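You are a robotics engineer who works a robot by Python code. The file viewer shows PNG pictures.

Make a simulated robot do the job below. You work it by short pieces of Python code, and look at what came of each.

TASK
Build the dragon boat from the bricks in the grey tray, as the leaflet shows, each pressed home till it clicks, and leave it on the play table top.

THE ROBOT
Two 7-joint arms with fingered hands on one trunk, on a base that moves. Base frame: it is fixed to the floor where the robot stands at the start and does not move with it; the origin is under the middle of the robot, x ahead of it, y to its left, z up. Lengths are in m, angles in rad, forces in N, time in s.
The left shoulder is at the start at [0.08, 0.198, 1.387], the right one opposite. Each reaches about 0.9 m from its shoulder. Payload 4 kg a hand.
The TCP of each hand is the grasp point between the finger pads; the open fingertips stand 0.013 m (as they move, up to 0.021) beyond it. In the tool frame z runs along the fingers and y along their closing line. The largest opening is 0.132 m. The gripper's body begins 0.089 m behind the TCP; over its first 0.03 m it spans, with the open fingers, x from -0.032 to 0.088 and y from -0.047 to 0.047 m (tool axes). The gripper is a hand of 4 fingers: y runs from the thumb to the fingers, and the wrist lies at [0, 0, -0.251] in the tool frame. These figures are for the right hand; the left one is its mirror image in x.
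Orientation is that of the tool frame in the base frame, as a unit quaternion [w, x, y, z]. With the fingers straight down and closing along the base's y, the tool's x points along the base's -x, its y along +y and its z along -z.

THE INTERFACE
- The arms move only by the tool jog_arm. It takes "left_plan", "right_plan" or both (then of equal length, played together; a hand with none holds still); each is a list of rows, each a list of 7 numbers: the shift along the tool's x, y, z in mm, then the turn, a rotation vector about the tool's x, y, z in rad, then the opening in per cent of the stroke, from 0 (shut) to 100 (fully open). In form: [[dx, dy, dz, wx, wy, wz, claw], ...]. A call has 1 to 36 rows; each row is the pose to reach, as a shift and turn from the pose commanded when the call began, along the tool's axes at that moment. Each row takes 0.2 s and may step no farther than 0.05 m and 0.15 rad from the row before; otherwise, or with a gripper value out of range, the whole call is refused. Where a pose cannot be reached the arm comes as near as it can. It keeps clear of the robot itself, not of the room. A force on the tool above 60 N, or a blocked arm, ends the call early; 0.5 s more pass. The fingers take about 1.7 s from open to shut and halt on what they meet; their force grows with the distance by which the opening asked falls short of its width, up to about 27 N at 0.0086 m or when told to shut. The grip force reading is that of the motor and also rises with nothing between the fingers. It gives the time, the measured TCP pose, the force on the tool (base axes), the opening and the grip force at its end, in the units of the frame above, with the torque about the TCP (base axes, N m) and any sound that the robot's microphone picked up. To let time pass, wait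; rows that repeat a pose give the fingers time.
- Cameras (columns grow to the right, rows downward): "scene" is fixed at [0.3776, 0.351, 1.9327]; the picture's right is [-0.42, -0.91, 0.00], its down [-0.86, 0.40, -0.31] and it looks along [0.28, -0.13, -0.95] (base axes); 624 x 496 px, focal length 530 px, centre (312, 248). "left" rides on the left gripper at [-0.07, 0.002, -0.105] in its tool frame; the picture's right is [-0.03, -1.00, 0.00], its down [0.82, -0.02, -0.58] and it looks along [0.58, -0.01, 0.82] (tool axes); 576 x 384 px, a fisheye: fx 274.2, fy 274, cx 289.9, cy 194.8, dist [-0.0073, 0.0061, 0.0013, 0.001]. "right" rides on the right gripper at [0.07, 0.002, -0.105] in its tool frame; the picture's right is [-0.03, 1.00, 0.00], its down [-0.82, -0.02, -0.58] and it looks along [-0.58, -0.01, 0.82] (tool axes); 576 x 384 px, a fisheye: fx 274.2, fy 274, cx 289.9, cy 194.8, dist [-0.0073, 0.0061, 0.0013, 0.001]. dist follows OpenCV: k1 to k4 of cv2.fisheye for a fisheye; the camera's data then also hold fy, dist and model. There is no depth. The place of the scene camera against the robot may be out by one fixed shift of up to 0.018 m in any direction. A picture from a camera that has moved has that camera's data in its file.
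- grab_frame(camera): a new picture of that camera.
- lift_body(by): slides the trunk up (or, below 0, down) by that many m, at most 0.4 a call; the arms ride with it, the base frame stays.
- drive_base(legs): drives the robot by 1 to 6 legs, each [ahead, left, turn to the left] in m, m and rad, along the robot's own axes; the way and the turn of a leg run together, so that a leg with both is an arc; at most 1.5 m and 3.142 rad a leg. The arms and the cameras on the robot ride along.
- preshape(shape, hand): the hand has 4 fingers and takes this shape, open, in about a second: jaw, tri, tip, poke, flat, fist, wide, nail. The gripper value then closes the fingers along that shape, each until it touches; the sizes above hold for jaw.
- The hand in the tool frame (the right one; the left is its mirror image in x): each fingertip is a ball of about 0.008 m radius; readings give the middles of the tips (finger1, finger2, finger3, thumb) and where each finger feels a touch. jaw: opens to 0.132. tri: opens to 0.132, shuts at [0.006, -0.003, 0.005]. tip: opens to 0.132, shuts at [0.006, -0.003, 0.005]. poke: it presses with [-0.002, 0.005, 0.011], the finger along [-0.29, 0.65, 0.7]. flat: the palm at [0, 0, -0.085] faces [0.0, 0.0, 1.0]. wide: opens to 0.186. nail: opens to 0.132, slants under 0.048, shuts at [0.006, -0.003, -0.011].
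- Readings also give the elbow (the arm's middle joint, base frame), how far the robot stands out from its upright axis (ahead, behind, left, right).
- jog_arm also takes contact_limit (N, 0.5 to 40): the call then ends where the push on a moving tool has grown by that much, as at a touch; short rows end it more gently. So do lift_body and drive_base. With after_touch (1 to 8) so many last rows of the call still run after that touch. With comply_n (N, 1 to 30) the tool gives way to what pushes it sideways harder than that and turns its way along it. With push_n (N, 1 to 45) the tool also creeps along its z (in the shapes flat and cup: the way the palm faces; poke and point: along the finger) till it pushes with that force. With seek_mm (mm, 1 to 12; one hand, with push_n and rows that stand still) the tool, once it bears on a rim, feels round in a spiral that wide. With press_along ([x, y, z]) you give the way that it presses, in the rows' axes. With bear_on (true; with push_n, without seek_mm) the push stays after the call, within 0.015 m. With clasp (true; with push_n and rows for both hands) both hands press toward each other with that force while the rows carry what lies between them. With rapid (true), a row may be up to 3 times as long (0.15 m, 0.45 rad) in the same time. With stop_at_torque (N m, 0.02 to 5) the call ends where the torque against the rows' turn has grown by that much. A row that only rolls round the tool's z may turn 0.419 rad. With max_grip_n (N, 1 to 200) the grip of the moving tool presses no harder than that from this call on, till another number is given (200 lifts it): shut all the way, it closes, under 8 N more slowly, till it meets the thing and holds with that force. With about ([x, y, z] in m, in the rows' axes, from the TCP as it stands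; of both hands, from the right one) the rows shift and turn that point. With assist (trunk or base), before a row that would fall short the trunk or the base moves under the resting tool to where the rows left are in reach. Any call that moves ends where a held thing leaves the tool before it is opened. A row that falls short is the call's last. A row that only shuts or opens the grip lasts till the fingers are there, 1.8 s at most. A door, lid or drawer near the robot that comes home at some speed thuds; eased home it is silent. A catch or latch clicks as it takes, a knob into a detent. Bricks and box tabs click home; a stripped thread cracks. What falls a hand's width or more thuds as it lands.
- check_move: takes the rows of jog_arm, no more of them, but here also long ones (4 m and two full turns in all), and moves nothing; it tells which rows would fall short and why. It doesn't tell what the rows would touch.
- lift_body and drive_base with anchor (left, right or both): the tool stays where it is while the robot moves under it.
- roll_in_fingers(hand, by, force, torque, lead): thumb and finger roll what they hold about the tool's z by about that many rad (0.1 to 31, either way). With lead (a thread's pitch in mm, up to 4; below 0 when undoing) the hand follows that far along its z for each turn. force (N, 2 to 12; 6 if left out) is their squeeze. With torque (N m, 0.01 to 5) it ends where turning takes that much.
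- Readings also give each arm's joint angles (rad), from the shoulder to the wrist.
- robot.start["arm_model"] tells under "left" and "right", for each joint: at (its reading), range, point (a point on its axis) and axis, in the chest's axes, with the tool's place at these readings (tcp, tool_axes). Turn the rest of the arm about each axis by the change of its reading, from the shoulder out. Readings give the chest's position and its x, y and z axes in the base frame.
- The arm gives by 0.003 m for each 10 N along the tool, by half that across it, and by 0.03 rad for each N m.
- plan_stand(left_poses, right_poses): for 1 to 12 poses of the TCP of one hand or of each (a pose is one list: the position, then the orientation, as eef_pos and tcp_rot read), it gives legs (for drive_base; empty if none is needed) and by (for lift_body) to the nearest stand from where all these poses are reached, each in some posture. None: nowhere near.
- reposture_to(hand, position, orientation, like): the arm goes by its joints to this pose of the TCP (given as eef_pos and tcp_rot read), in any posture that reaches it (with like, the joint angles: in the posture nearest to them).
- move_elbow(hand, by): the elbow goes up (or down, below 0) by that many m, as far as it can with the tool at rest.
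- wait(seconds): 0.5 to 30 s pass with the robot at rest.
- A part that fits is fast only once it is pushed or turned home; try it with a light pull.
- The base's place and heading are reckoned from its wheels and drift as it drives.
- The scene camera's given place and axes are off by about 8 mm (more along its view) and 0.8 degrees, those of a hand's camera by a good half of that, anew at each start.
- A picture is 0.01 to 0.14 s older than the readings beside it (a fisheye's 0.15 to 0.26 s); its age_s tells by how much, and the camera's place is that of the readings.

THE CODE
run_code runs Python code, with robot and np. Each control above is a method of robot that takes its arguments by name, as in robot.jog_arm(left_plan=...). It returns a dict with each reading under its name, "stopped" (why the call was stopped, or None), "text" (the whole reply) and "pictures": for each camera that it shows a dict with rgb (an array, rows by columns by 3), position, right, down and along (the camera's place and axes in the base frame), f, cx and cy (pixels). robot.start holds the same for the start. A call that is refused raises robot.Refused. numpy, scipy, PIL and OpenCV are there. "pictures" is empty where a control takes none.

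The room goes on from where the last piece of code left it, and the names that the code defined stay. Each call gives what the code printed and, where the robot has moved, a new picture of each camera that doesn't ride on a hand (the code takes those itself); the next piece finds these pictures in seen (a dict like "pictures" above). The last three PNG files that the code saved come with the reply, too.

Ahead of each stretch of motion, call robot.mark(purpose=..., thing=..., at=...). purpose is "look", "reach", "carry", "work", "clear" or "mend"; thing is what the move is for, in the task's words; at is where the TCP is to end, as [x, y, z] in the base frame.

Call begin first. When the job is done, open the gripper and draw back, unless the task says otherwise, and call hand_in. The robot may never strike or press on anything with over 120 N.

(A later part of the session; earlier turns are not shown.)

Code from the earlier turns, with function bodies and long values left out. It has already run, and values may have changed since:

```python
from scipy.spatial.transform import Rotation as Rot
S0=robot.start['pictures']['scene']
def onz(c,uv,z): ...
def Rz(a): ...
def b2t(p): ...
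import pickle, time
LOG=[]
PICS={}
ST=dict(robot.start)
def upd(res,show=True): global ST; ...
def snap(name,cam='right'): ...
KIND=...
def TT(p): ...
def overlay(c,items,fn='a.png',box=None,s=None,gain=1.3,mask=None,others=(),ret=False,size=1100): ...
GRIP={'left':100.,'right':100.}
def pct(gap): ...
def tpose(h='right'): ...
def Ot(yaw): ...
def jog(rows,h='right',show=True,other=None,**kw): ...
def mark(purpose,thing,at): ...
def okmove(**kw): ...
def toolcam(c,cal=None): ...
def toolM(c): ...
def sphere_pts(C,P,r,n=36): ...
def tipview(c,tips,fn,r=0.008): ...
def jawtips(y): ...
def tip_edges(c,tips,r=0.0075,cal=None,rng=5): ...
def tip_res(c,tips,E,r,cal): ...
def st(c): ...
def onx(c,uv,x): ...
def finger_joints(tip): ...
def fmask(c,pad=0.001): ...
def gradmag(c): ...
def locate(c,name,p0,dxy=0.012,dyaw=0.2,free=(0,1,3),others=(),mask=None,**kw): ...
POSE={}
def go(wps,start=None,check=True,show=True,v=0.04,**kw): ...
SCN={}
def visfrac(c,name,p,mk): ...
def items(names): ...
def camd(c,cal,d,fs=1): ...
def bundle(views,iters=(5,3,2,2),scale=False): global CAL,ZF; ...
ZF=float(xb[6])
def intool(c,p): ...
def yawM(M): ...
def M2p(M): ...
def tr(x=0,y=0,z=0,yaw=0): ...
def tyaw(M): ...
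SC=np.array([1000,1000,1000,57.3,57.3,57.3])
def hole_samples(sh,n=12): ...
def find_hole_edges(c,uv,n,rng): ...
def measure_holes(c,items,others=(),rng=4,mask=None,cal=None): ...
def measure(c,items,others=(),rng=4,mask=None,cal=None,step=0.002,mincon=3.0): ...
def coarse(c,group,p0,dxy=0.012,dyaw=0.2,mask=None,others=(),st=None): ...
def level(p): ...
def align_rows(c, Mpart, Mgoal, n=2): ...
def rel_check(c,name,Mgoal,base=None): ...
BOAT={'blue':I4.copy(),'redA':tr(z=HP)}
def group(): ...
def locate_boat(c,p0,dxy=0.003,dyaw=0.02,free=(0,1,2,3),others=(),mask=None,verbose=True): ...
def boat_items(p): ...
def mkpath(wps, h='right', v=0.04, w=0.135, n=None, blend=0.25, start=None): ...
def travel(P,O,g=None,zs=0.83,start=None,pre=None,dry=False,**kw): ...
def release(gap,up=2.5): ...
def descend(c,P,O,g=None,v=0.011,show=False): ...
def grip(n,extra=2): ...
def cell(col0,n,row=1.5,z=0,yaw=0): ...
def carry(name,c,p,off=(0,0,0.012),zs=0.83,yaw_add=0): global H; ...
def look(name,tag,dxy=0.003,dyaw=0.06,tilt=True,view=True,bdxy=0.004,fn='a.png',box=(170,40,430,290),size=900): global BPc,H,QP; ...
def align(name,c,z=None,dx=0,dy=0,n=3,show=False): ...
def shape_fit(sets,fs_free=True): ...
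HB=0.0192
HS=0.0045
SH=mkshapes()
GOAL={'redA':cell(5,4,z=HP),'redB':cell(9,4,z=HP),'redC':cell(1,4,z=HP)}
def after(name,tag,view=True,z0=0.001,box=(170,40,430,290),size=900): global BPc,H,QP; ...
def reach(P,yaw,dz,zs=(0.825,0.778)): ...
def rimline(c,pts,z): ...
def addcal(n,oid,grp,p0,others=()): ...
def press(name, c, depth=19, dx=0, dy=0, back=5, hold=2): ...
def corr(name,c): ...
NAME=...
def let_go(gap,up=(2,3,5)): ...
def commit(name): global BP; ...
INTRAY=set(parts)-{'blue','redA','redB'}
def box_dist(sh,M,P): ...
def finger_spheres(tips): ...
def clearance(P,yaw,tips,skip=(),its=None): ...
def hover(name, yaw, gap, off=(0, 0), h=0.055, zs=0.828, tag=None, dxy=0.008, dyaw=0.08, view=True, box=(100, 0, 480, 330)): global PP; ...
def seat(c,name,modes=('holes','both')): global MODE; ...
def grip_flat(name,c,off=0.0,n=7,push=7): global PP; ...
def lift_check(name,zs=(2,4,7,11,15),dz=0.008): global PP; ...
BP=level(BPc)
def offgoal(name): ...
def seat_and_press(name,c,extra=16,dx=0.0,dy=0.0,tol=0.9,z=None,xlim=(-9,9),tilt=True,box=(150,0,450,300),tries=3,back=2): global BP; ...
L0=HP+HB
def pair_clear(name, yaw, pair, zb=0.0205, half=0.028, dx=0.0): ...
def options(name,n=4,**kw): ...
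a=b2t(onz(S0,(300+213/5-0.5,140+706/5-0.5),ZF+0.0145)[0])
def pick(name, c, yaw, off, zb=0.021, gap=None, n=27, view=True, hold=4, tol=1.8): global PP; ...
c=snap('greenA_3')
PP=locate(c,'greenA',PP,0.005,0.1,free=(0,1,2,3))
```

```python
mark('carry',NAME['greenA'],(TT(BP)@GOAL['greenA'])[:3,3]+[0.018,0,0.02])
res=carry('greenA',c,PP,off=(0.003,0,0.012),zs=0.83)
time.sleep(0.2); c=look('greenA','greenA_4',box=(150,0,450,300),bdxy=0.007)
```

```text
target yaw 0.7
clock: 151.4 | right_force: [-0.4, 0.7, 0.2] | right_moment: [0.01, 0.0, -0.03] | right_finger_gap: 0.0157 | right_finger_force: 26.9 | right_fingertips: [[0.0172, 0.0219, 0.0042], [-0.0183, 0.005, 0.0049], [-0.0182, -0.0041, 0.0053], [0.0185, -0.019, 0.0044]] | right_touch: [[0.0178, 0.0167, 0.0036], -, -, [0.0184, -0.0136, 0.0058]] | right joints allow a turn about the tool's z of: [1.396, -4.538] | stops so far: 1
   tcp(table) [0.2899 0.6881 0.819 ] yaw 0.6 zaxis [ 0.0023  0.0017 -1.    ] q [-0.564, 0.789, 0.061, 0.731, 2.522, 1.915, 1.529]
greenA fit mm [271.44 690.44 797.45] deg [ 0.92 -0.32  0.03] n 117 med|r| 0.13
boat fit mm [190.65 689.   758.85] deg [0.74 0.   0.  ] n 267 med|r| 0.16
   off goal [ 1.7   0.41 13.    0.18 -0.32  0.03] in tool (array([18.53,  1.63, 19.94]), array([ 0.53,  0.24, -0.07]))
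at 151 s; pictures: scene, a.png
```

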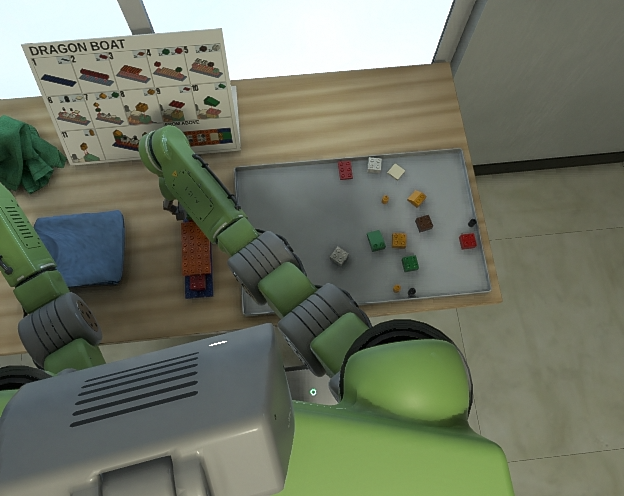

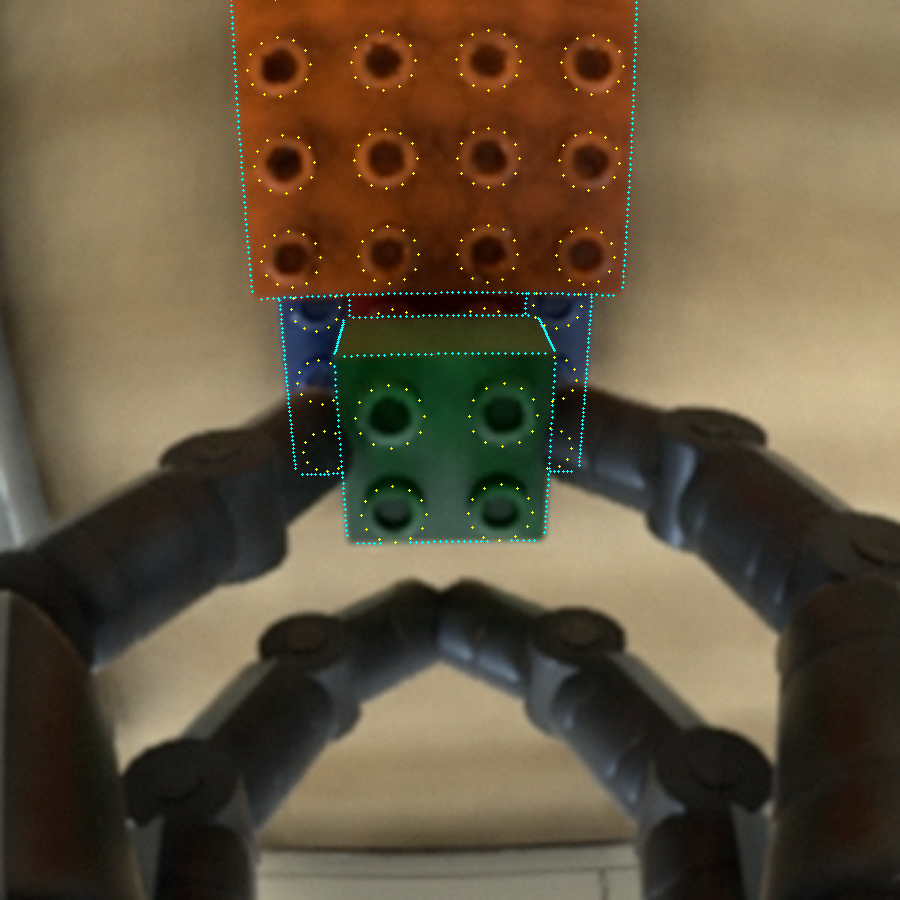

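```python
c,clk=seat_and_press('greenA',c,10,dx=0.0006,tol=1.4,xlim=(-0.3,1.8),z=HS+0.001,tries=2)
```

```text
greenA fit mm [271.98 687.98 792.28] deg [ 0.98 -0.45 -0.16] n 119 med|r| 0.12
boat fit mm [191.39 688.56 761.59] deg [0.66 0.   0.  ] n 247 med|r| 0.19
   off goal [ 1.48 -1.51  5.09  0.32 -0.45 -0.16] in tool (array([18.47,  1.67, 19.96]), array([ 0.43,  0.1 , -0.15]))
greenA fit mm [270.28 689.49 791.12] deg [ 0.48 -0.5   0.03] n 119 med|r| 0.12
boat fit mm [190.23 690.09 758.41] deg [0.85 0.   0.  ] n 251 med|r| 0.15
   off goal [ 0.94 -1.78  7.11 -0.36 -0.5   0.04] in tool (array([18.53,  1.62, 19.89]), array([ 0.6 ,  0.15, -0.06]))
not aligned
at 154 s; pictures: scene, a.png
```

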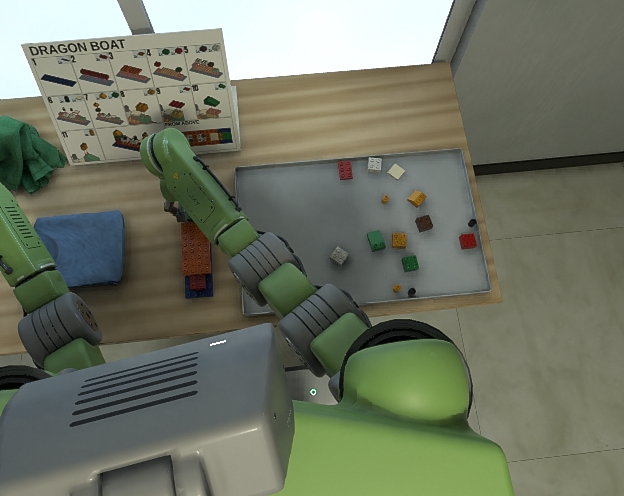

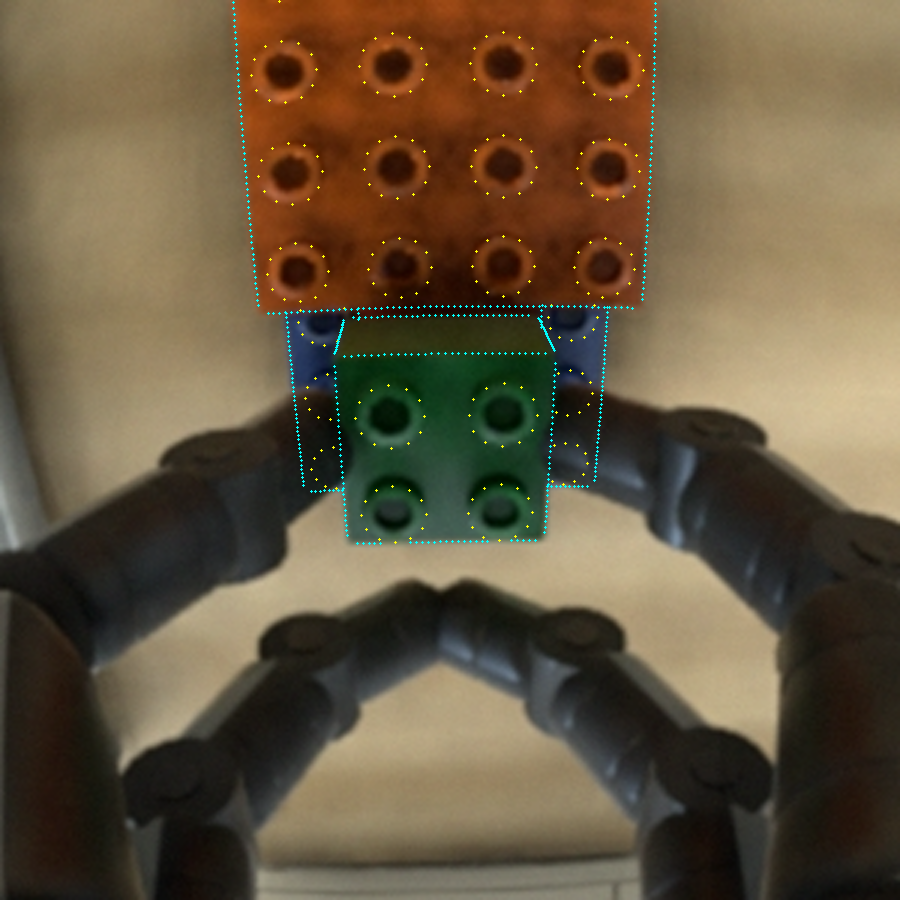

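```python
o=offgoal('greenA'); cr=corr('greenA',c); cr['dy']*=0.5; cr['dx']*=0.4
res=jog([[cr['dx'],cr['dy'],z,0,0,0,0] for z in(1.5,3)],show=False)
time.sleep(0.2); c=look('greenA','greenA_5',view=False,dxy=0.0015,dyaw=0.02)
o=offgoal('greenA')
clk=press('greenA',c,o[2]+10,back=o[2]+2); print(clk)
time.sleep(0.2); c=after('greenA','greenA_p',box=(150,0,450,300))
```

```text
greenA fit mm [268.15 689.96 790.14] deg [ 0.37 -0.15  1.96] n 107 med|r| 0.14
boat fit mm [189.6  688.52 759.65] deg [0.81 0.   0.  ] n 254 med|r| 0.18
   off goal [-0.53  0.34  4.9  -0.44 -0.12  1.97] in tool (array([18.83,  1.72, 20.06]), array([0.32, 1.95, 0.03]))
clock: 155.8 | right_force: [-2.2, -1.9, 14.3] | right_moment: [-0.04, 0.31, 0.05] | right_finger_gap: 0.0171 | right_finger_force: 26.7 | right_fingertips: [[0.0178, 0.021, 0.0039], [-0.0183, 0.005, 0.0049], [-0.0182, -0.0041, 0.0053], [0.018, -0.0192, 0.0044]] | right_touch: [[0.0181, 0.0163, 0.004], -, -, [0.018, -0.015, 0.0032]] | right joints allow a turn about the tool's z of: [1.396, -4.712] | stops so far: 1
   tcp(table) [0.289  0.6898 0.8092] yaw 0.26 zaxis [-0.0016  0.0023 -1.    ] q [-0.564, 0.82, 0.026, 0.689, 2.553, 1.862, 1.564]
False
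boat fit mm [191.76 688.91 759.75] deg [0.71 0.   0.  ] n 242 med|r| 0.14
   off goal [-0.61  0.26  4.4  -0.33 -0.42  4.09] in tool (array([19.66,  0.9 , 18.14]), array([0.53, 3.95, 0.04])) score 48
at 156 s; pictures: scene, a.png
```

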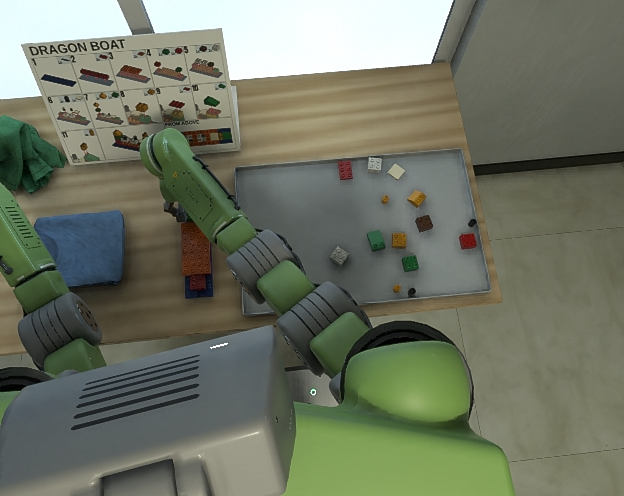

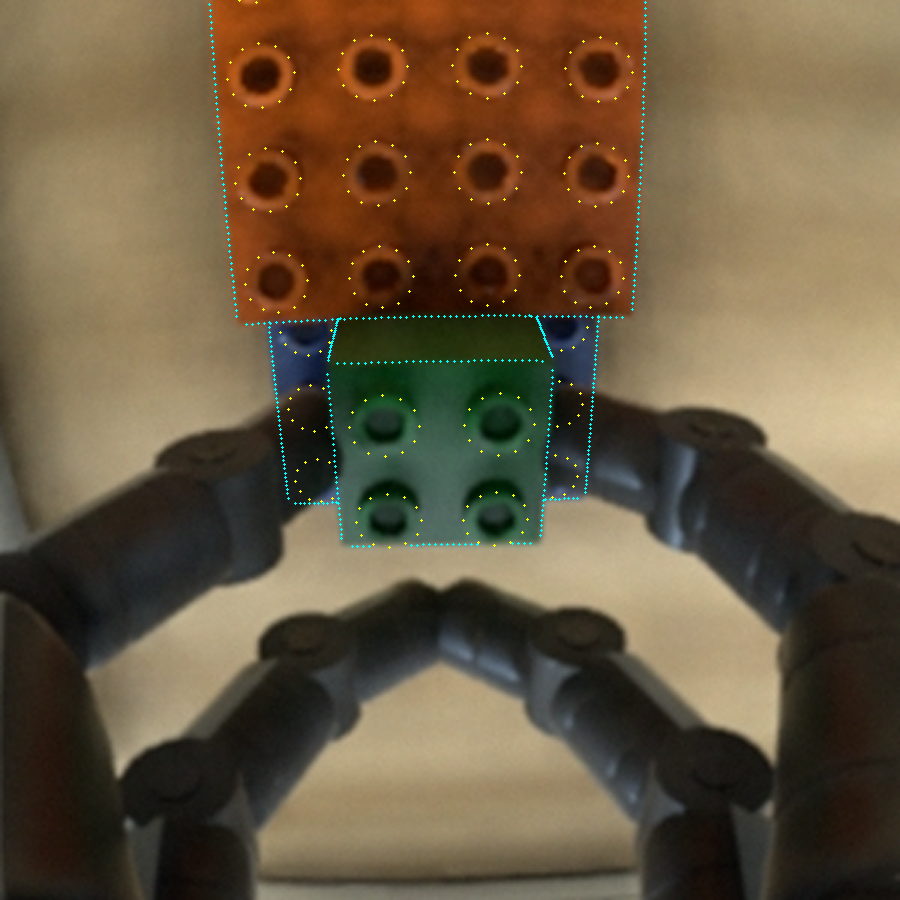

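```python
mark('mend',NAME['greenA'],st(c)[0])
res=jog([[0,0,-5,0,0,0,0],[-1.2,0,-7.5,0,0,0,0],[-2.2,0,-7.5,0,0,0,0]])
time.sleep(0.2); c=look('greenA','greenA_6',view=False,dxy=0.0015,dyaw=0.02)
```

```text
clock: 156.6 | right_force: [-0.1, -0.1, 0.4] | right_moment: [0.03, 0.01, 0.01] | right_finger_gap: 0.0172 | right_finger_force: 26.9 | right_fingertips: [[0.0178, 0.021, 0.0039], [-0.0183, 0.005, 0.0049], [-0.0182, -0.0041, 0.0053], [0.018, -0.0192, 0.0044]] | right_touch: [[0.017, 0.0166, 0.0036], -, -, [0.018, -0.0151, 0.0043]] | right joints allow a turn about the tool's z of: [1.396, -4.712] | stops so far: 1
   tcp(table) [0.2904 0.6894 0.8097] yaw 0.26 zaxis [ 0.002  -0.0003 -1.    ] q [-0.565, 0.808, 0.037, 0.705, 2.543, 1.874, 1.559]
greenA fit mm [271.52 690.94 790.39] deg [0.47 0.49 0.96] n 106 med|r| 0.12
boat fit mm [190.86 689.27 760.43] deg [0.72 0.   0.  ] n 251 med|r| 0.17
   off goal [ 1.57  0.66  4.35 -0.25  0.5   0.95] in tool (array([18.61,  1.41, 19.55]), array([-0.43,  0.98, -0.11]))
at 157 s; pictures: scene
```

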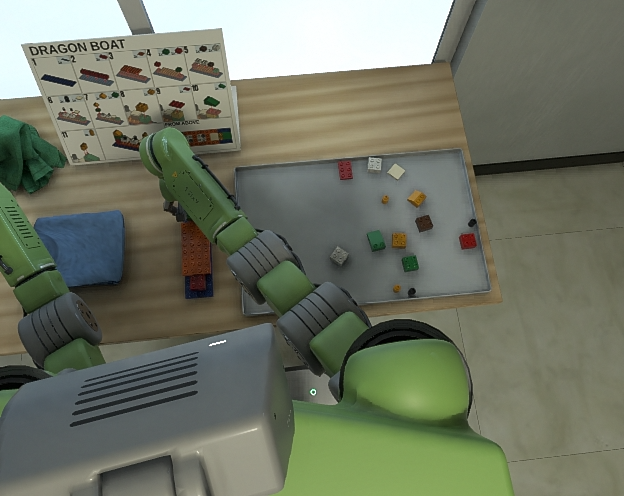

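```python
mark('work',NAME['greenA'],st(c)[0]-[0,0,0.004])
res=jog([[1.3,-0.3,z,0,0,0,0] for z in(0,1.5,9,14.5,14.5,10,6)])
time.sleep(0.2); c=after('greenA','greenA_p2',box=(150,0,450,300))
```

```text
clock: 158.4 | right_force: [0.7, -0.6, 0.1] | right_moment: [-0.03, -0.01, 0.02] | right_finger_gap: 0.0172 | right_finger_force: 26.9 | right_fingertips: [[0.0178, 0.021, 0.0039], [-0.0183, 0.005, 0.0049], [-0.0182, -0.0041, 0.0053], [0.018, -0.0192, 0.0044]] | right_touch: [[0.018, 0.017, 0.0041], -, -, [0.0183, -0.0145, 0.0045]] | right joints allow a turn about the tool's z of: [1.396, -4.712] | heard: click | stops so far: 1
   tcp(table) [0.2903 0.6899 0.8033] yaw 0.26 zaxis [ 0.002  -0.0003 -1.    ] q [-0.567, 0.813, 0.026, 0.693, 2.553, 1.85, 1.573]
boat fit mm [191.3  689.76 759.49] deg [0.77 0.   0.  ] n 250 med|r| 0.13
   off goal [ 0.22 -0.1  -0.56 -0.25 -0.36  0.  ] in tool (array([18.52,  1.14, 19.12]), array([ 0.37,  0.03, -0.16])) score 51
at 158 s; pictures: scene, a.png
```

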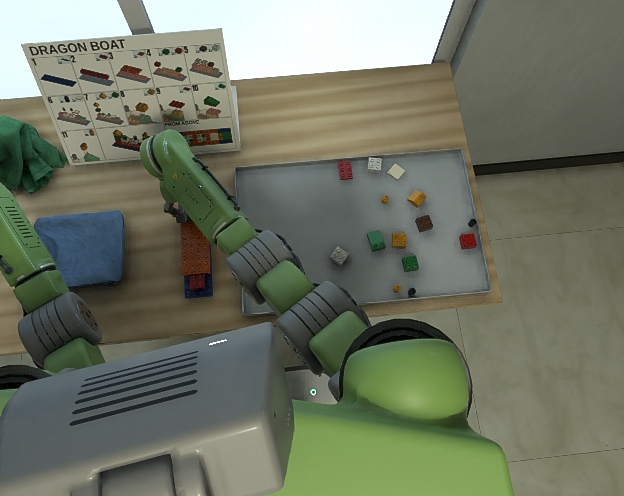

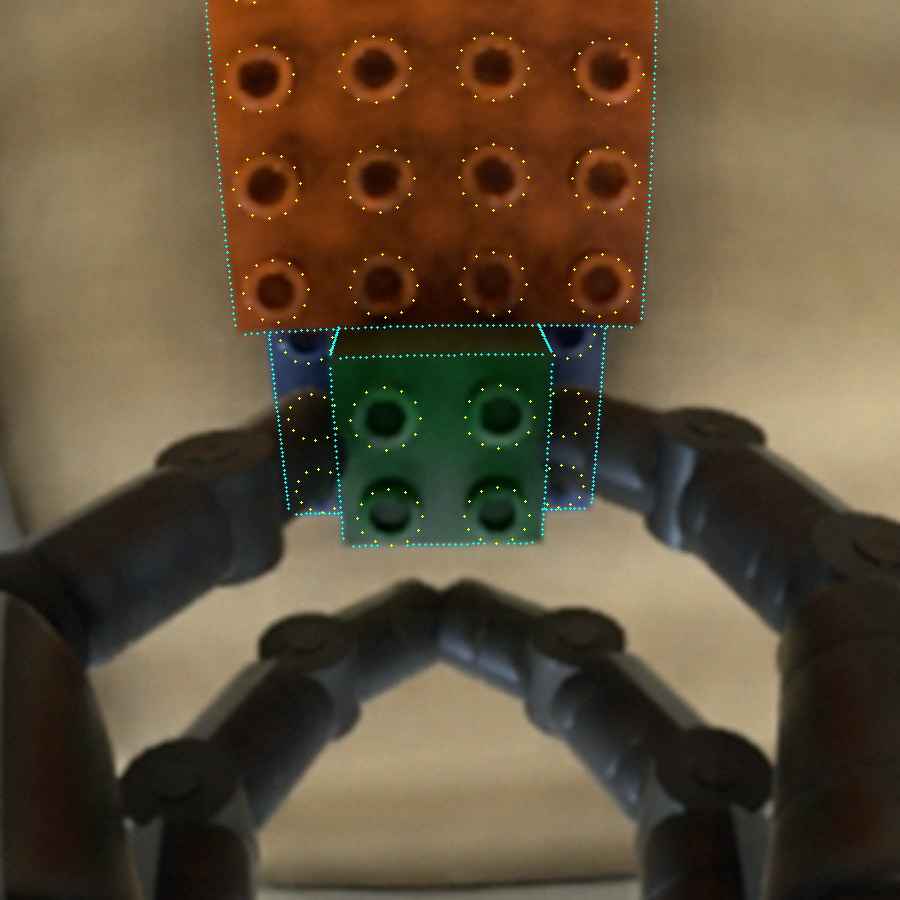

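```python
LAST='greenA'; commit('greenA'); res=let_go(0.042,up=(0,0.5,1)); print(ST['right_finger_gap'],ST['right_fingertips'])
print(np.degrees(POSE['red22'][3]))
c=hover('red22',POSE['red22'][3],0.038,off=(-0.018,0),zs=0.84)
POSE['red22']=PP.copy(); POSE['blackB']=locate(c,'blackB',POSE['blackB'],0.005,0,free=(0,1)); print(pair_clear('red22',PP[3],-1,half=0.027))
```

```text
0.0429 [[0.0174, 0.0301, 0.0049], [-0.0183, 0.0291, 0.0049], [-0.0181, -0.0292, 0.0053], [0.0179, -0.0291, 0.0045]]
-87.38470945545203
red22 fit mm [152.55  57.67 763.49] deg [-87.19   0.     0.  ] n 133 med|r| 0.24
red22 fit mm [152.6   56.98 762.35] deg [-87.17   0.     0.  ] n 133 med|r| 0.13
(array([-16.84,   1.9 ,  53.56]), array([-0.05, -0.2 , -0.01])) gap 0.0383 q [0.74, 0.182, 0.36, 1.318, 2.257, 2.368, 1.491]
blackB fit mm [196.92  37.35 763.49] deg [-47.21   0.     0.  ] n 19 med|r| 0.98
[('blackB', 7.4)]
at 165 s; pictures: scene, a.png
```

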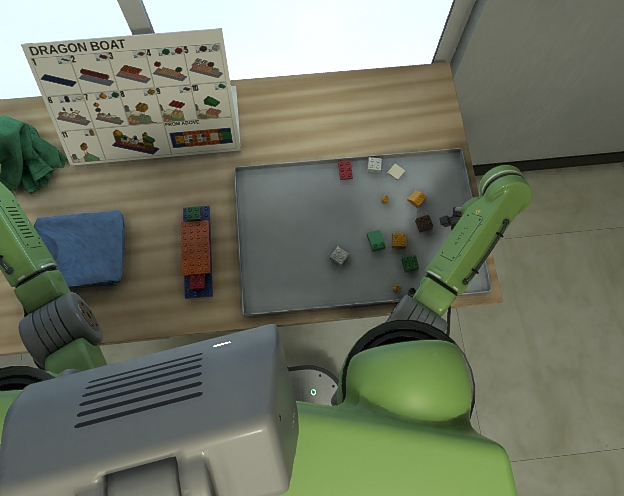

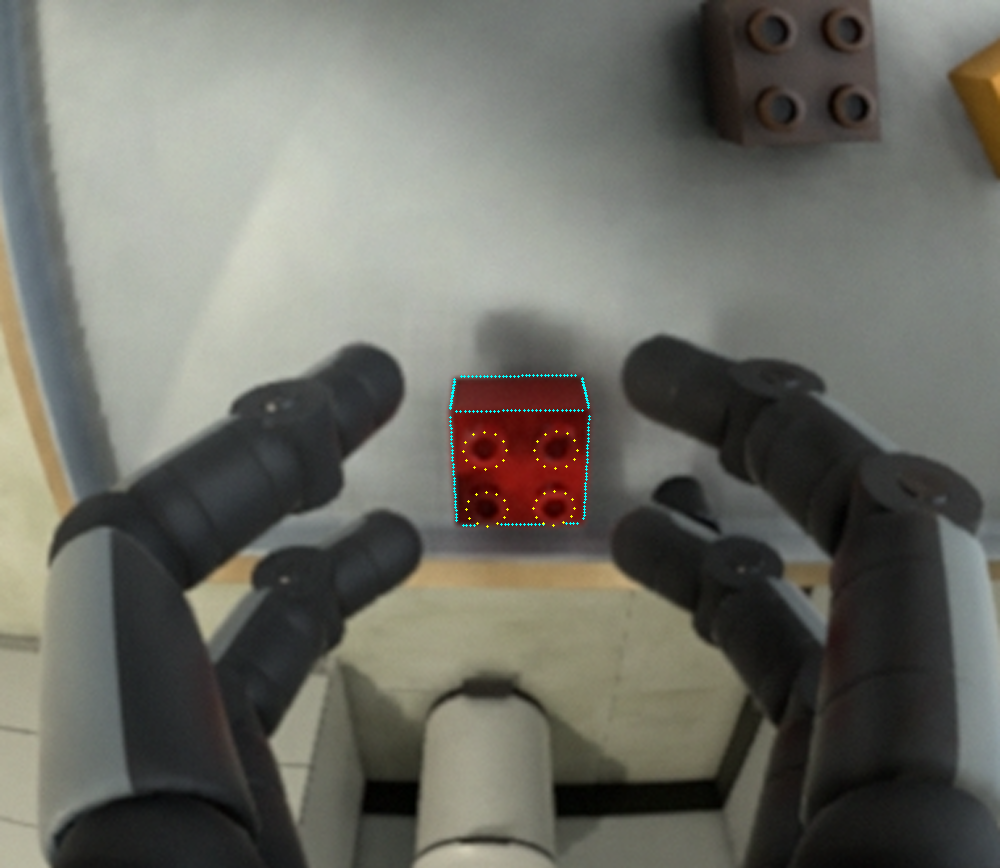

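```python
POSE['blackB'][:2]=[0.1985,0.036]
c=pick('red22',c,PP[3],(-0.018,0.0),hold=7)
```

```text
red22 fit mm [153.31  56.48 761.79] deg [-87.21   0.     0.  ] n 134 med|r| 0.22
open [-17.98  -0.25  21.33] [-0.08 -0.26  0.11] [0.7, 0.2, 0.2]
clock: 172.6 | right_force: [0.1, -0.8, 0.4] | right_mean force: [0.04, -0.06, -0.01] | right_moment: [0.01, -0.01, 0.02] | right_finger_gap: 0.0093 | right_finger_force: 27.1 | right_fingertips: [[0.018, 0.0045, 0.0036], [-0.018, 0.0207, 0.0043], [-0.0187, -0.0196, 0.0037], [0.0174, -0.0044, 0.0037]] | right_touch: [-, [-0.018, 0.0164, 0.0045], [-0.0179, -0.0159, 0.0037], -] | right joints allow a turn about the tool's z of: [1.396, -4.712] | stops so far: 1
   tcp(table) [0.1522 0.0718 0.783 ] yaw -87.25 zaxis [-0.0008  0.0044 -1.    ] q [0.738, 0.215, 0.272, 1.283, 2.36, 2.213, 1.595]
red22 fit mm [155.08  56.84 764.27] deg [-86.64   0.     0.  ] n 68 med|r| 0.26
held (array([-17.66,   1.6 ,  18.77]), array([-0.06, -0.25, -0.46]))
at 173 s; pictures: scene, a.png
```

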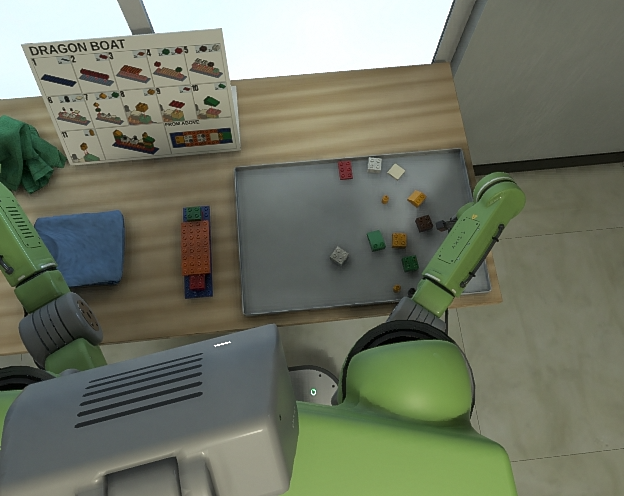

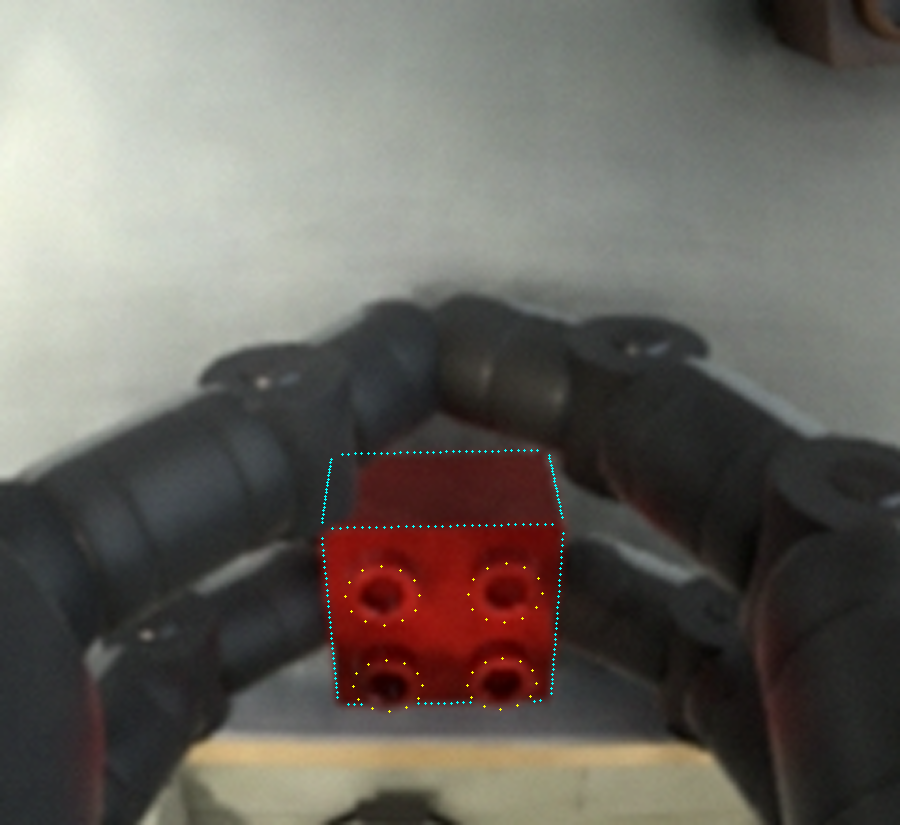

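```python
def place(name,c,side=0,extra=10,ntop=6.4,tilt=True,tol=1.9,box=(150,0,450,300),z=None,gain=0.7,hold=2):
    # side: +1 neighbour is aft (stay forward of it), -1 neighbour is forward
    global BP
    z=HS+0.0006 if z is None else z
    for i in range(3):
        BP=level(BPc); BP[2]=0.7595; o=offgoal(name)
        align(name,c,z=z,dx=0.0014*side,n=4 if o[2]>14 else 3 if o[2]>9 else 2)
        time.sleep(0.2); c=look(name,f'{name}_a{i}',view=False,dxy=0.0015,dyaw=0.02,bdxy=0.004,tilt=tilt); o=offgoal(name)
        okx=abs(o[0])<tol if side==0 else -0.15<o[0]*side<2.8
        if okx and abs(o[1])<tol: break
    else:
        print('not aligned'); overlay(c,boat_items(BPc)+[(SH[KIND[name]],TT(QP))],'a.png',gain=1.6,box=box,size=900); return c,None
    Rt=toolM(c)[:3,:3].T@Rz(BPc[3]); g=GRIP['right']
    first=Rt@[0 if side else -o[0]*gain,-o[1]*gain,0]; then=Rt@[-o[0]*(0.9 if side else gain),-o[1]*gain,0]
    z1=max(0.5,o[2]-4.4); d=o[2]+extra
    rows=[[first[0],first[1],z1,0,0,0,g],[then[0],then[1],z1+0.8,0,0,0,g]]+[[then[0],then[1],zz,0,0,0,g] for zz in [0.6*d]+[d]*hold+[0.5*(d+o[2]+1.5),o[2]+1.5]]
    mark('work',NAME[name],st(c)[0]-[0,0,o[2]/1000]); res=jog(rows); clk='click' in res['text']; print('CLICK' if clk else 'no click heard')
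    time.sleep(0.2); c=after(name,name+'_p',box=box); return c,clk
mark('carry',NAME['red22'],(TT(BP)@GOAL['red22'])[:3,3]+[-0.018,0,0.02])
res=carry('red22',c,PP,off=(-0.003,0,0.013),zs=0.83)
time.sleep(0.2); c=look('red22','red22_4',box=(150,0,450,320),bdxy=0.007)
```

```text
target yaw 0.3
clock: 178.0 | right_force: [-0.2, 0.1, 0.3] | right_moment: [-0.01, 0.0, 0.0] | right_finger_gap: 0.0093 | right_finger_force: 27.3 | right_fingertips: [[0.018, 0.0045, 0.0036], [-0.018, 0.0207, 0.0043], [-0.0187, -0.0196, 0.0037], [0.0174, -0.0044, 0.0037]] | right_touch: [-, [-0.0179, 0.0156, 0.0041], [-0.0179, -0.0151, 0.0039], -] | right joints allow a turn about the tool's z of: [1.571, -4.712] | stops so far: 1
   tcp(table) [0.098  0.6859 0.8153] yaw -0.21 zaxis [ 0.002  -0.0003 -1.    ] q [-0.813, 0.11, 0.353, 1.429, 2.215, 2.419, 1.485]
red22 fit mm [114.64 687.43 797.84] deg [-0.1  -1.69 -0.35] n 66 med|r| 0.15
boat fit mm [189.28 692.12 760.4 ] deg [0.35 0.   0.  ] n 440 med|r| 0.15
   off goal [ 4.43 -4.23 11.84 -0.45 -1.69 -0.34] in tool (array([-17.4 ,   0.87,  18.13]), array([ 1.68, -0.19,  0.01]))
at 178 s; pictures: scene, a.png
```

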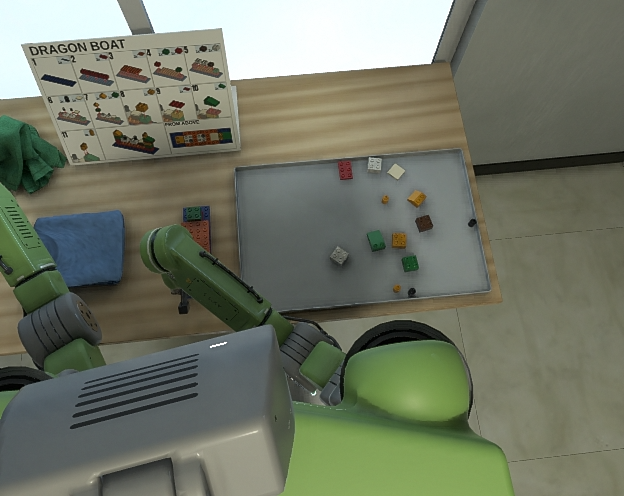

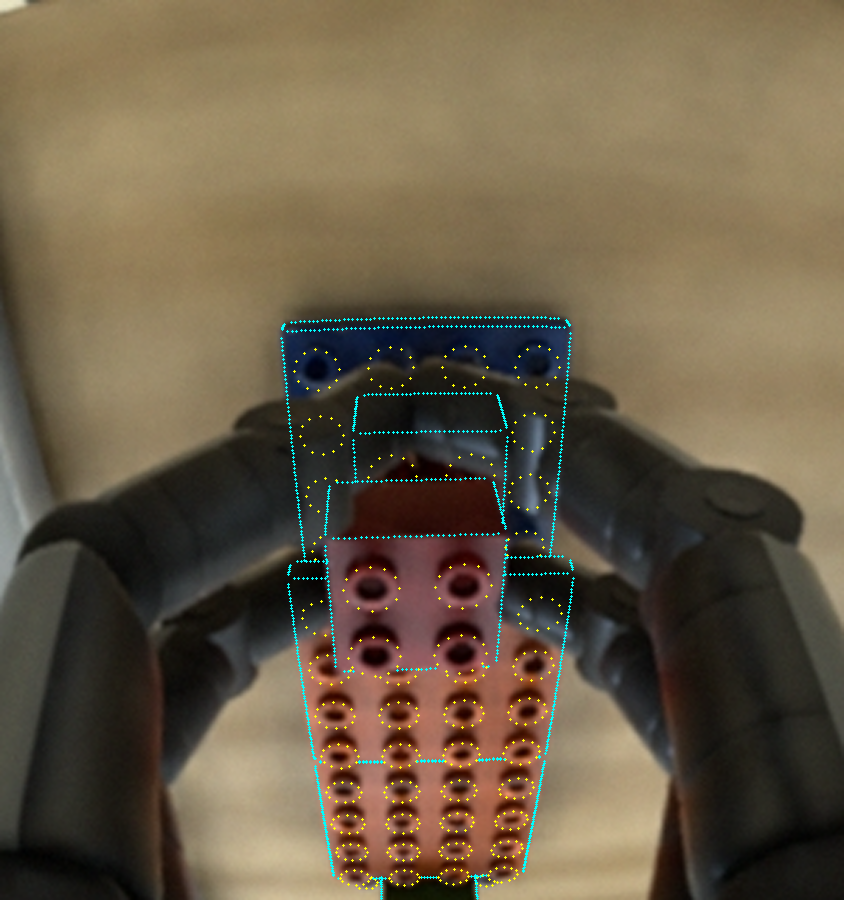

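```python
CMD=list(tpose())
def jog(rows,h='right',show=True,other=None,**kw):
    rows=[[float(x) for x in r] for r in rows]; a={h+'_plan':rows}
    res=robot.jog_arm(**a,**kw); GRIP[h]=rows[-1][6]; LOG.append(res['text']); upd(res,show)
    if res['stopped']: print('STOPPED:',res['stopped'])
    if h=='right':
        P,O=CMD; r=np.array(rows[-1]); P=P+O@r[:3]/1000; O=O@Rot.from_rotvec(r[3:6]).as_matrix(); Pm,Om=tpose()
        if res['stopped'] or 'out of reach' in res['text']: P,O=Pm,Om; print(res['text'].split('\n')[1])
        F=np.array(ST['right_force'])
        if 'push_n' in kw: P[2]=Pm[2]-F[2]/2500
        if np.linalg.norm(F)<2.5:
            k=0.8 if np.linalg.norm(r[:3])>100 else 0.35
            P=P+k*(Pm-P); O=O@Rot.from_rotvec(0.25*Rot.from_matrix(O.T@Om).as_rotvec()).as_matrix()
        CMD[:]=[P,O]
    return res
_travel=travel if '_travel' not in globals() else _travel
def travel(P,O,g=None,zs=0.83,start=None,**kw): return _travel(P,O,g,zs,start=tuple(CMD),**kw)
def align(name,c,z=None,dx=0,dy=0,n=3,show=False):
    z=HS+0.001 if z is None else z
    Mg=TT(BPc)@tr(dx,dy,z)@GOAL[name]; Mp=TT(QP)
    if SH[KIND[name]].rnd: Mg=tr(*Mg[:3,3],yawM(Mp))
    r=np.array(align_rows(c,Mp,Mg,1)[0][-1]); lat=np.hypot(r[0],r[1])
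    if abs(r[2])<3: prof=[(0.7,0.5),(1,1)]
    elif lat>3: prof=[(0.5,0),(1,0.05),(1,0.35),(1,0.8),(1,1)]
    else: prof=[(0.7,0.15),(1,0.65),(1,1)]
    return jog([[r[0]*a,r[1]*a,r[2]*b,*(r[3:6]*a),r[6]] for a,b in prof],show=show)
c,clk=place('red22',c,side=-1,box=(150,0,450,320))
```

```text
red22 fit mm [108.24 691.78 791.66] deg [ 0.69 -1.16  0.16] n 62 med|r| 0.12
boat fit mm [190.48 691.96 760.87] deg [0.32 0.   0.  ] n 403 med|r| 0.15
   off goal [-3.14  0.28  5.18  0.37 -1.16  0.16] in tool (array([-16.93,   1.14,  17.76]), array([ 1.1 ,  0.23, -0.26]))
red22 fit mm [110.69 691.34 789.12] deg [ 0.47 -0.89 -0.64] n 66 med|r| 0.12
boat fit mm [190.1  691.71 759.22] deg [0.29 0.   0.  ] n 412 med|r| 0.15
   off goal [-0.32  0.03  4.3   0.18 -0.9  -0.63] in tool (array([-17.86,   1.24,  18.46]), array([ 0.78, -0.59, -0.54]))
clock: 185.2 | right_force: [-1.3, -0.1, 3.4] | right_moment: [-0.01, -0.03, 0.01] | right_finger_gap: 0.0099 | right_finger_force: 27.2 | right_fingertips: [[0.018, 0.0045, 0.0036], [-0.0183, 0.0194, 0.0039], [-0.0187, -0.0196, 0.0037], [0.0174, -0.0044, 0.0037]] | right_touch: [-, [-0.0183, 0.0168, 0.0037], [-0.0176, -0.016, 0.0044], -] | right joints allow a turn about the tool's z of: [1.396, -4.712] | heard: click | stops so far: 1
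   tcp(table) [0.0919 0.6907 0.8026] yaw -0.33 zaxis [ 0.0036 -0.0026 -1.    ] q [-0.829, 0.122, 0.314, 1.421, 2.257, 2.354, 1.548]
CLICK
boat fit mm [190.38 692.   759.29] deg [0.31 0.   0.  ] n 397 med|r| 0.17
   off goal [-0.63  0.15  0.21 -0.2  -0.22  0.6 ] in tool (array([-16.68,   0.89,  16.81]), array([ 0.09,  0.86, -0.2 ])) score 27
at 185 s; pictures: scene, a.png
```

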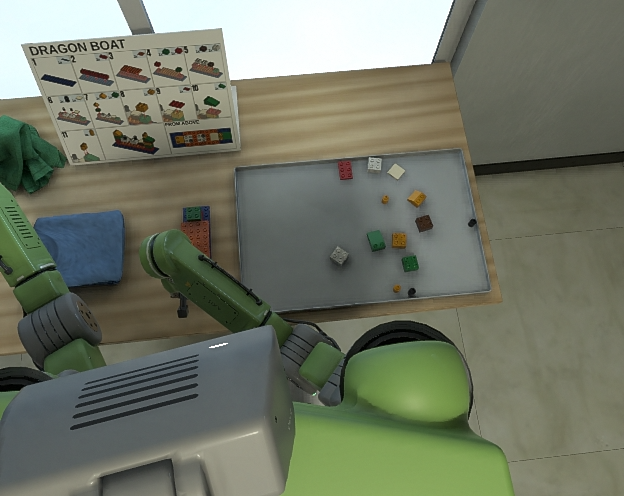

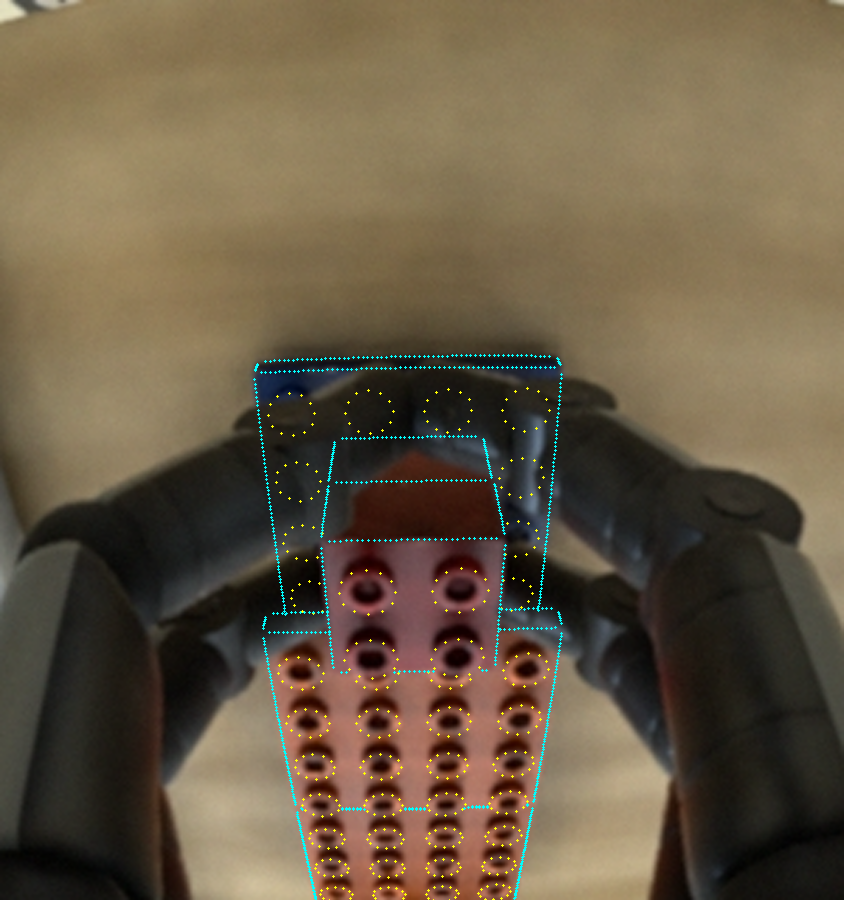

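```python
LAST='red22'; commit('red22'); res=let_go(0.042,up=(1,1.5,2)); print(ST['right_finger_gap'],ST['right_fingertips'])
POSE['brown']=locate(PICS['red22_0'],'brown',POSE['brown'],0.008,0.08)
POSE['whiteB']=locate(PICS['or2_0'],'whiteB',[0.378,0.243,ZF,POSE['whiteB'][3]],0.012,0.12)
overlay(PICS['or2_0'],items(['whiteB','tile','yslope','coneA']),'a.png',size=700)
for k in('brown','whiteA','whiteB'): options(k,zb=0.0225)
```

```text
0.043 [[0.0183, 0.0296, 0.0052], [-0.0186, 0.0286, 0.0047], [-0.0185, -0.0288, 0.005], [0.0181, -0.0298, 0.0051]]
brown fit mm [205.48 153.44 763.49] deg [-77.55   0.     0.  ] n 90 med|r| 0.19
whiteB fit mm [368.69 250.31 763.49] deg [-100.61    0.      0.  ] n 113 med|r| 0.28
brown -78 near [('yslope', 6.7)] far [('gold', 6.3)]
brown 12 near [('yslope', 1.9)] far [('gold', 14.7)]
brown 102 near [('gold', 6.3)] far [('yslope', 6.7)]
brown -168 near [('gold', 14.7)] far [('yslope', 1.9)]
whiteA 49 near [('gslope', 44.1)] far [('gslope', 23.3)]
whiteA 139 near [('gslope', 53.4)] far [('gslope', 23.4)]
whiteA -131 near [('gslope', 23.3)] far [('gslope', 44.1)]
whiteA -41 near [('gslope', 23.4)] far [('gslope', 53.4)]
whiteB -101 near [('wall', -8.0)] far [('wall', -8.0)]
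whiteB -11 near [('wall', -2.1)] far [('wall', 7.2)]
whiteB 79 near [('wall', -8.0)] far [('wall', -8.0)]
whiteB 169 near [('wall', 7.2)] far [('wall', -2.1)]
at 187 s; pictures: scene, a.png
```

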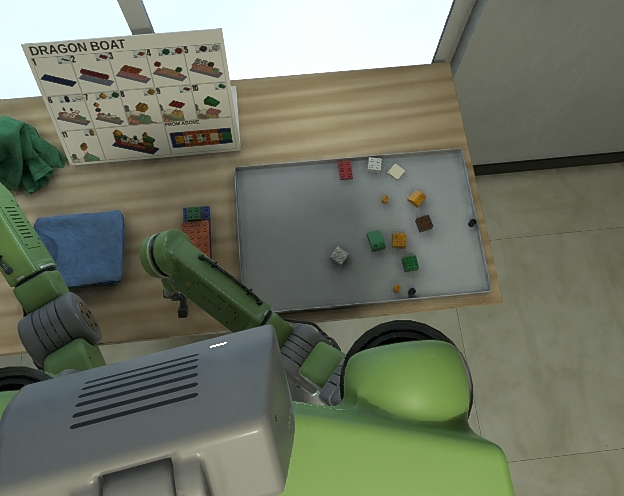

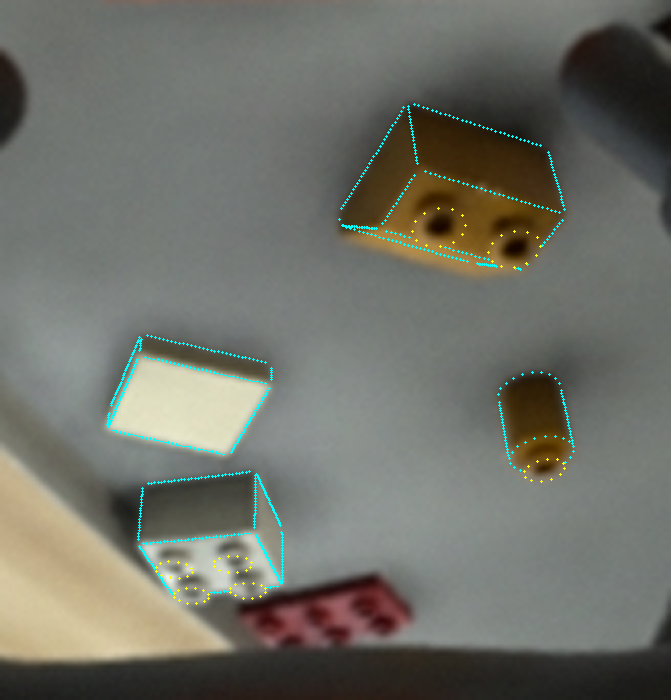

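```python
import inspect
for k in POSE: print(k,KIND[k],(np.array(POSE[k])*SC).round(1), k in INTRAY)
for k in GOAL: print(k,(M2p(GOAL[k])*SC).round(1), k in BOAT)
```

```text
blue blue [192.8 480.  764.3   9.4   0.    0. ] False
redA 24 [205.3 387.3 763.5  90.2   0.    0. ] False
whiteA 22 [145.9 362.1 763.5  49.3   0.    0. ] True
redB 24 [243.3 240.6 763.5 -86.8   0.    0. ] False
redC 24 [ 75.  298.2 763.5   9.7   0.    0. ] False
or1 44 [124.5 122.9 763.5  61.2   0.    0. ] False
or2 44 [270.6  73.3 763.5  66.9   0.    0. ] False
red22 22 [152.6  57.  762.4 -87.2   0.    0. ] False
greenA 22 [ 84.9 361.3 762.3  84.2   0.    0. ] False
greenB 22 [109.8 199.3 763.5 -85.    0.    0. ] True
whiteB 22 [ 368.7  250.3  763.5 -100.6    0.     0. ] True
brown 22 [205.5 153.4 763.5 -77.6   0.    0. ] True
blackA rnd [ 47.1 204.1 763.5   1.    0.    0. ] True
blackB rnd [198.5  36.  763.5 -47.2   0.    0. ] True
tile tile [ 349.7  197.5  763.5 -133.5    0.     0. ] True
yslope s2 [273.2 158.6 763.5  43.7   0.    0. ] True
gold 22 [167.5 217.  763.5 -98.8   0.    0. ] True
red23 23 [366.8 323.  763.5  -0.2   0.    0. ] True
gslope s3 [178.2 270.  763.5   9.5   0.    0. ] True
coneA rnd [275.2 235.5 763.5 -82.8   0.    0. ] True
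coneB rnd [ 56.9 237.5 763.5 -41.7   0.    0. ] True
blue0 blue [190.3 496.6 763.5   1.8   0.    0. ] False
redA0 24 [205.6 398.  763.5  95.4   0.    0. ] False
redA [0.  0.  6.4 0.  0.  0. ] True
redB [63.3  0.   6.4  0.   0.   0. ] True
redC [-63.3   0.    6.4   0.    0.    0. ] True
or1 [-31.6   0.   25.6   0.    0.    0. ] True
or2 [31.6  0.  25.6  0.   0.   0. ] True
greenB [-79.1   0.   44.8   0.    0.    0. ] False
red22 [-79.1   0.   25.6   0.    0.    0. ] True
whiteA [-47.5   0.   32.    0.    0.    0. ] False
whiteB [ 0.  0. 32.  0.  0.  0.] False
brown [47.5  0.  32.   0.   0.   0. ] False
blackA [-39.6  -7.9  51.2   0.    0.    0. ] False
blackB [ 7.9  7.9 51.2  0.   0.   0. ] False
tile [47.5  0.  51.2  0.   0.   0. ] False
greenA [79.1  0.  25.6  0.   0.   0. ] True
yslope [-79.1   0.   64.    0.    0.    0. ] False
gold [79.1  0.  44.8  0.   0.   0. ] False
red23 [87.  0. 64.  0.  0.  0.] False
gslope [87.   0.  70.4  0.   0.   0. ] False
coneA [71.2 -7.9 89.6  0.   0.   0. ] False
coneB [71.2  7.9 89.6  0.   0.   0. ] False
at 187 s; pictures: none, as the robot has not moved
```

```python
import os,glob
print(sorted(glob.glob('*.png')))
print(list(PICS.keys()))
from PIL import Image
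r=robot.grab_frame(camera='scene'); im=r['pictures']['scene']['rgb']
Image.fromarray(np.asarray(im).astype(np.uint8)).resize((1248,992),Image.LANCZOS).save('s.png')
```

```text
['a.png', 'b.png', 'c.png', 'hands.png', 'leaf.png', 'tray.png']
['d0', 'd0l', 'd1', 'b0', 'b1', 'b1b', 'b2', 'b2b', 'l1', 'l2', 'b3', 'b4', 'b5', 'b6', 'b7', 'b8', 'f0', 'n0', 'n1', 'rA0', 'rA1', 'rA2', 'rA3', 'rA4', 'rA5', 'rA6', 'rA7', 'rA8', 'rA9', 'rA10', 'rA11', 'rA12', 'car0', 'car1', 'car2', 'car3', 'rB0', 'rB1', 'rB2', 'rB3', 'rB4', 'rB5', 'rB6', 'rB7', 'rB8', 'rB9', 'rB10', 'bt0', 'rC0', 'rC1', 'rC2', 'rC3', 'rC4', 'rC5', 'rC6', 'rC7', 'or1_0', 'or1_1', 'or1_2', 'or1_3', 'or1_4', 'or1_5', 'or1_6', 'or1_7', 'or1_8', 'or1_9', 'or1_10', 'or2_0', 'or2_1', 'or2_2', 'or2_3', 'or2_4', 'or2_6', 'or2_7', 'or2_a0', 'or2_a1', 'or2_a2', 'or2_p', 'or2_9', 'sc1', 'greenA_0', 'greenA_1', 'greenA_2', 'greenA_3', 'greenA_4', 'greenA_a0', 'greenA_a1', 'greenA_5', 'greenA_p', 'greenA_6', 'greenA_p2', 'red22_0', 'red22_1', 'red22_2', 'red22_4', 'red22_a0', 'red22_a1', 'red22_p']
at 187 s; pictures: s.png
```

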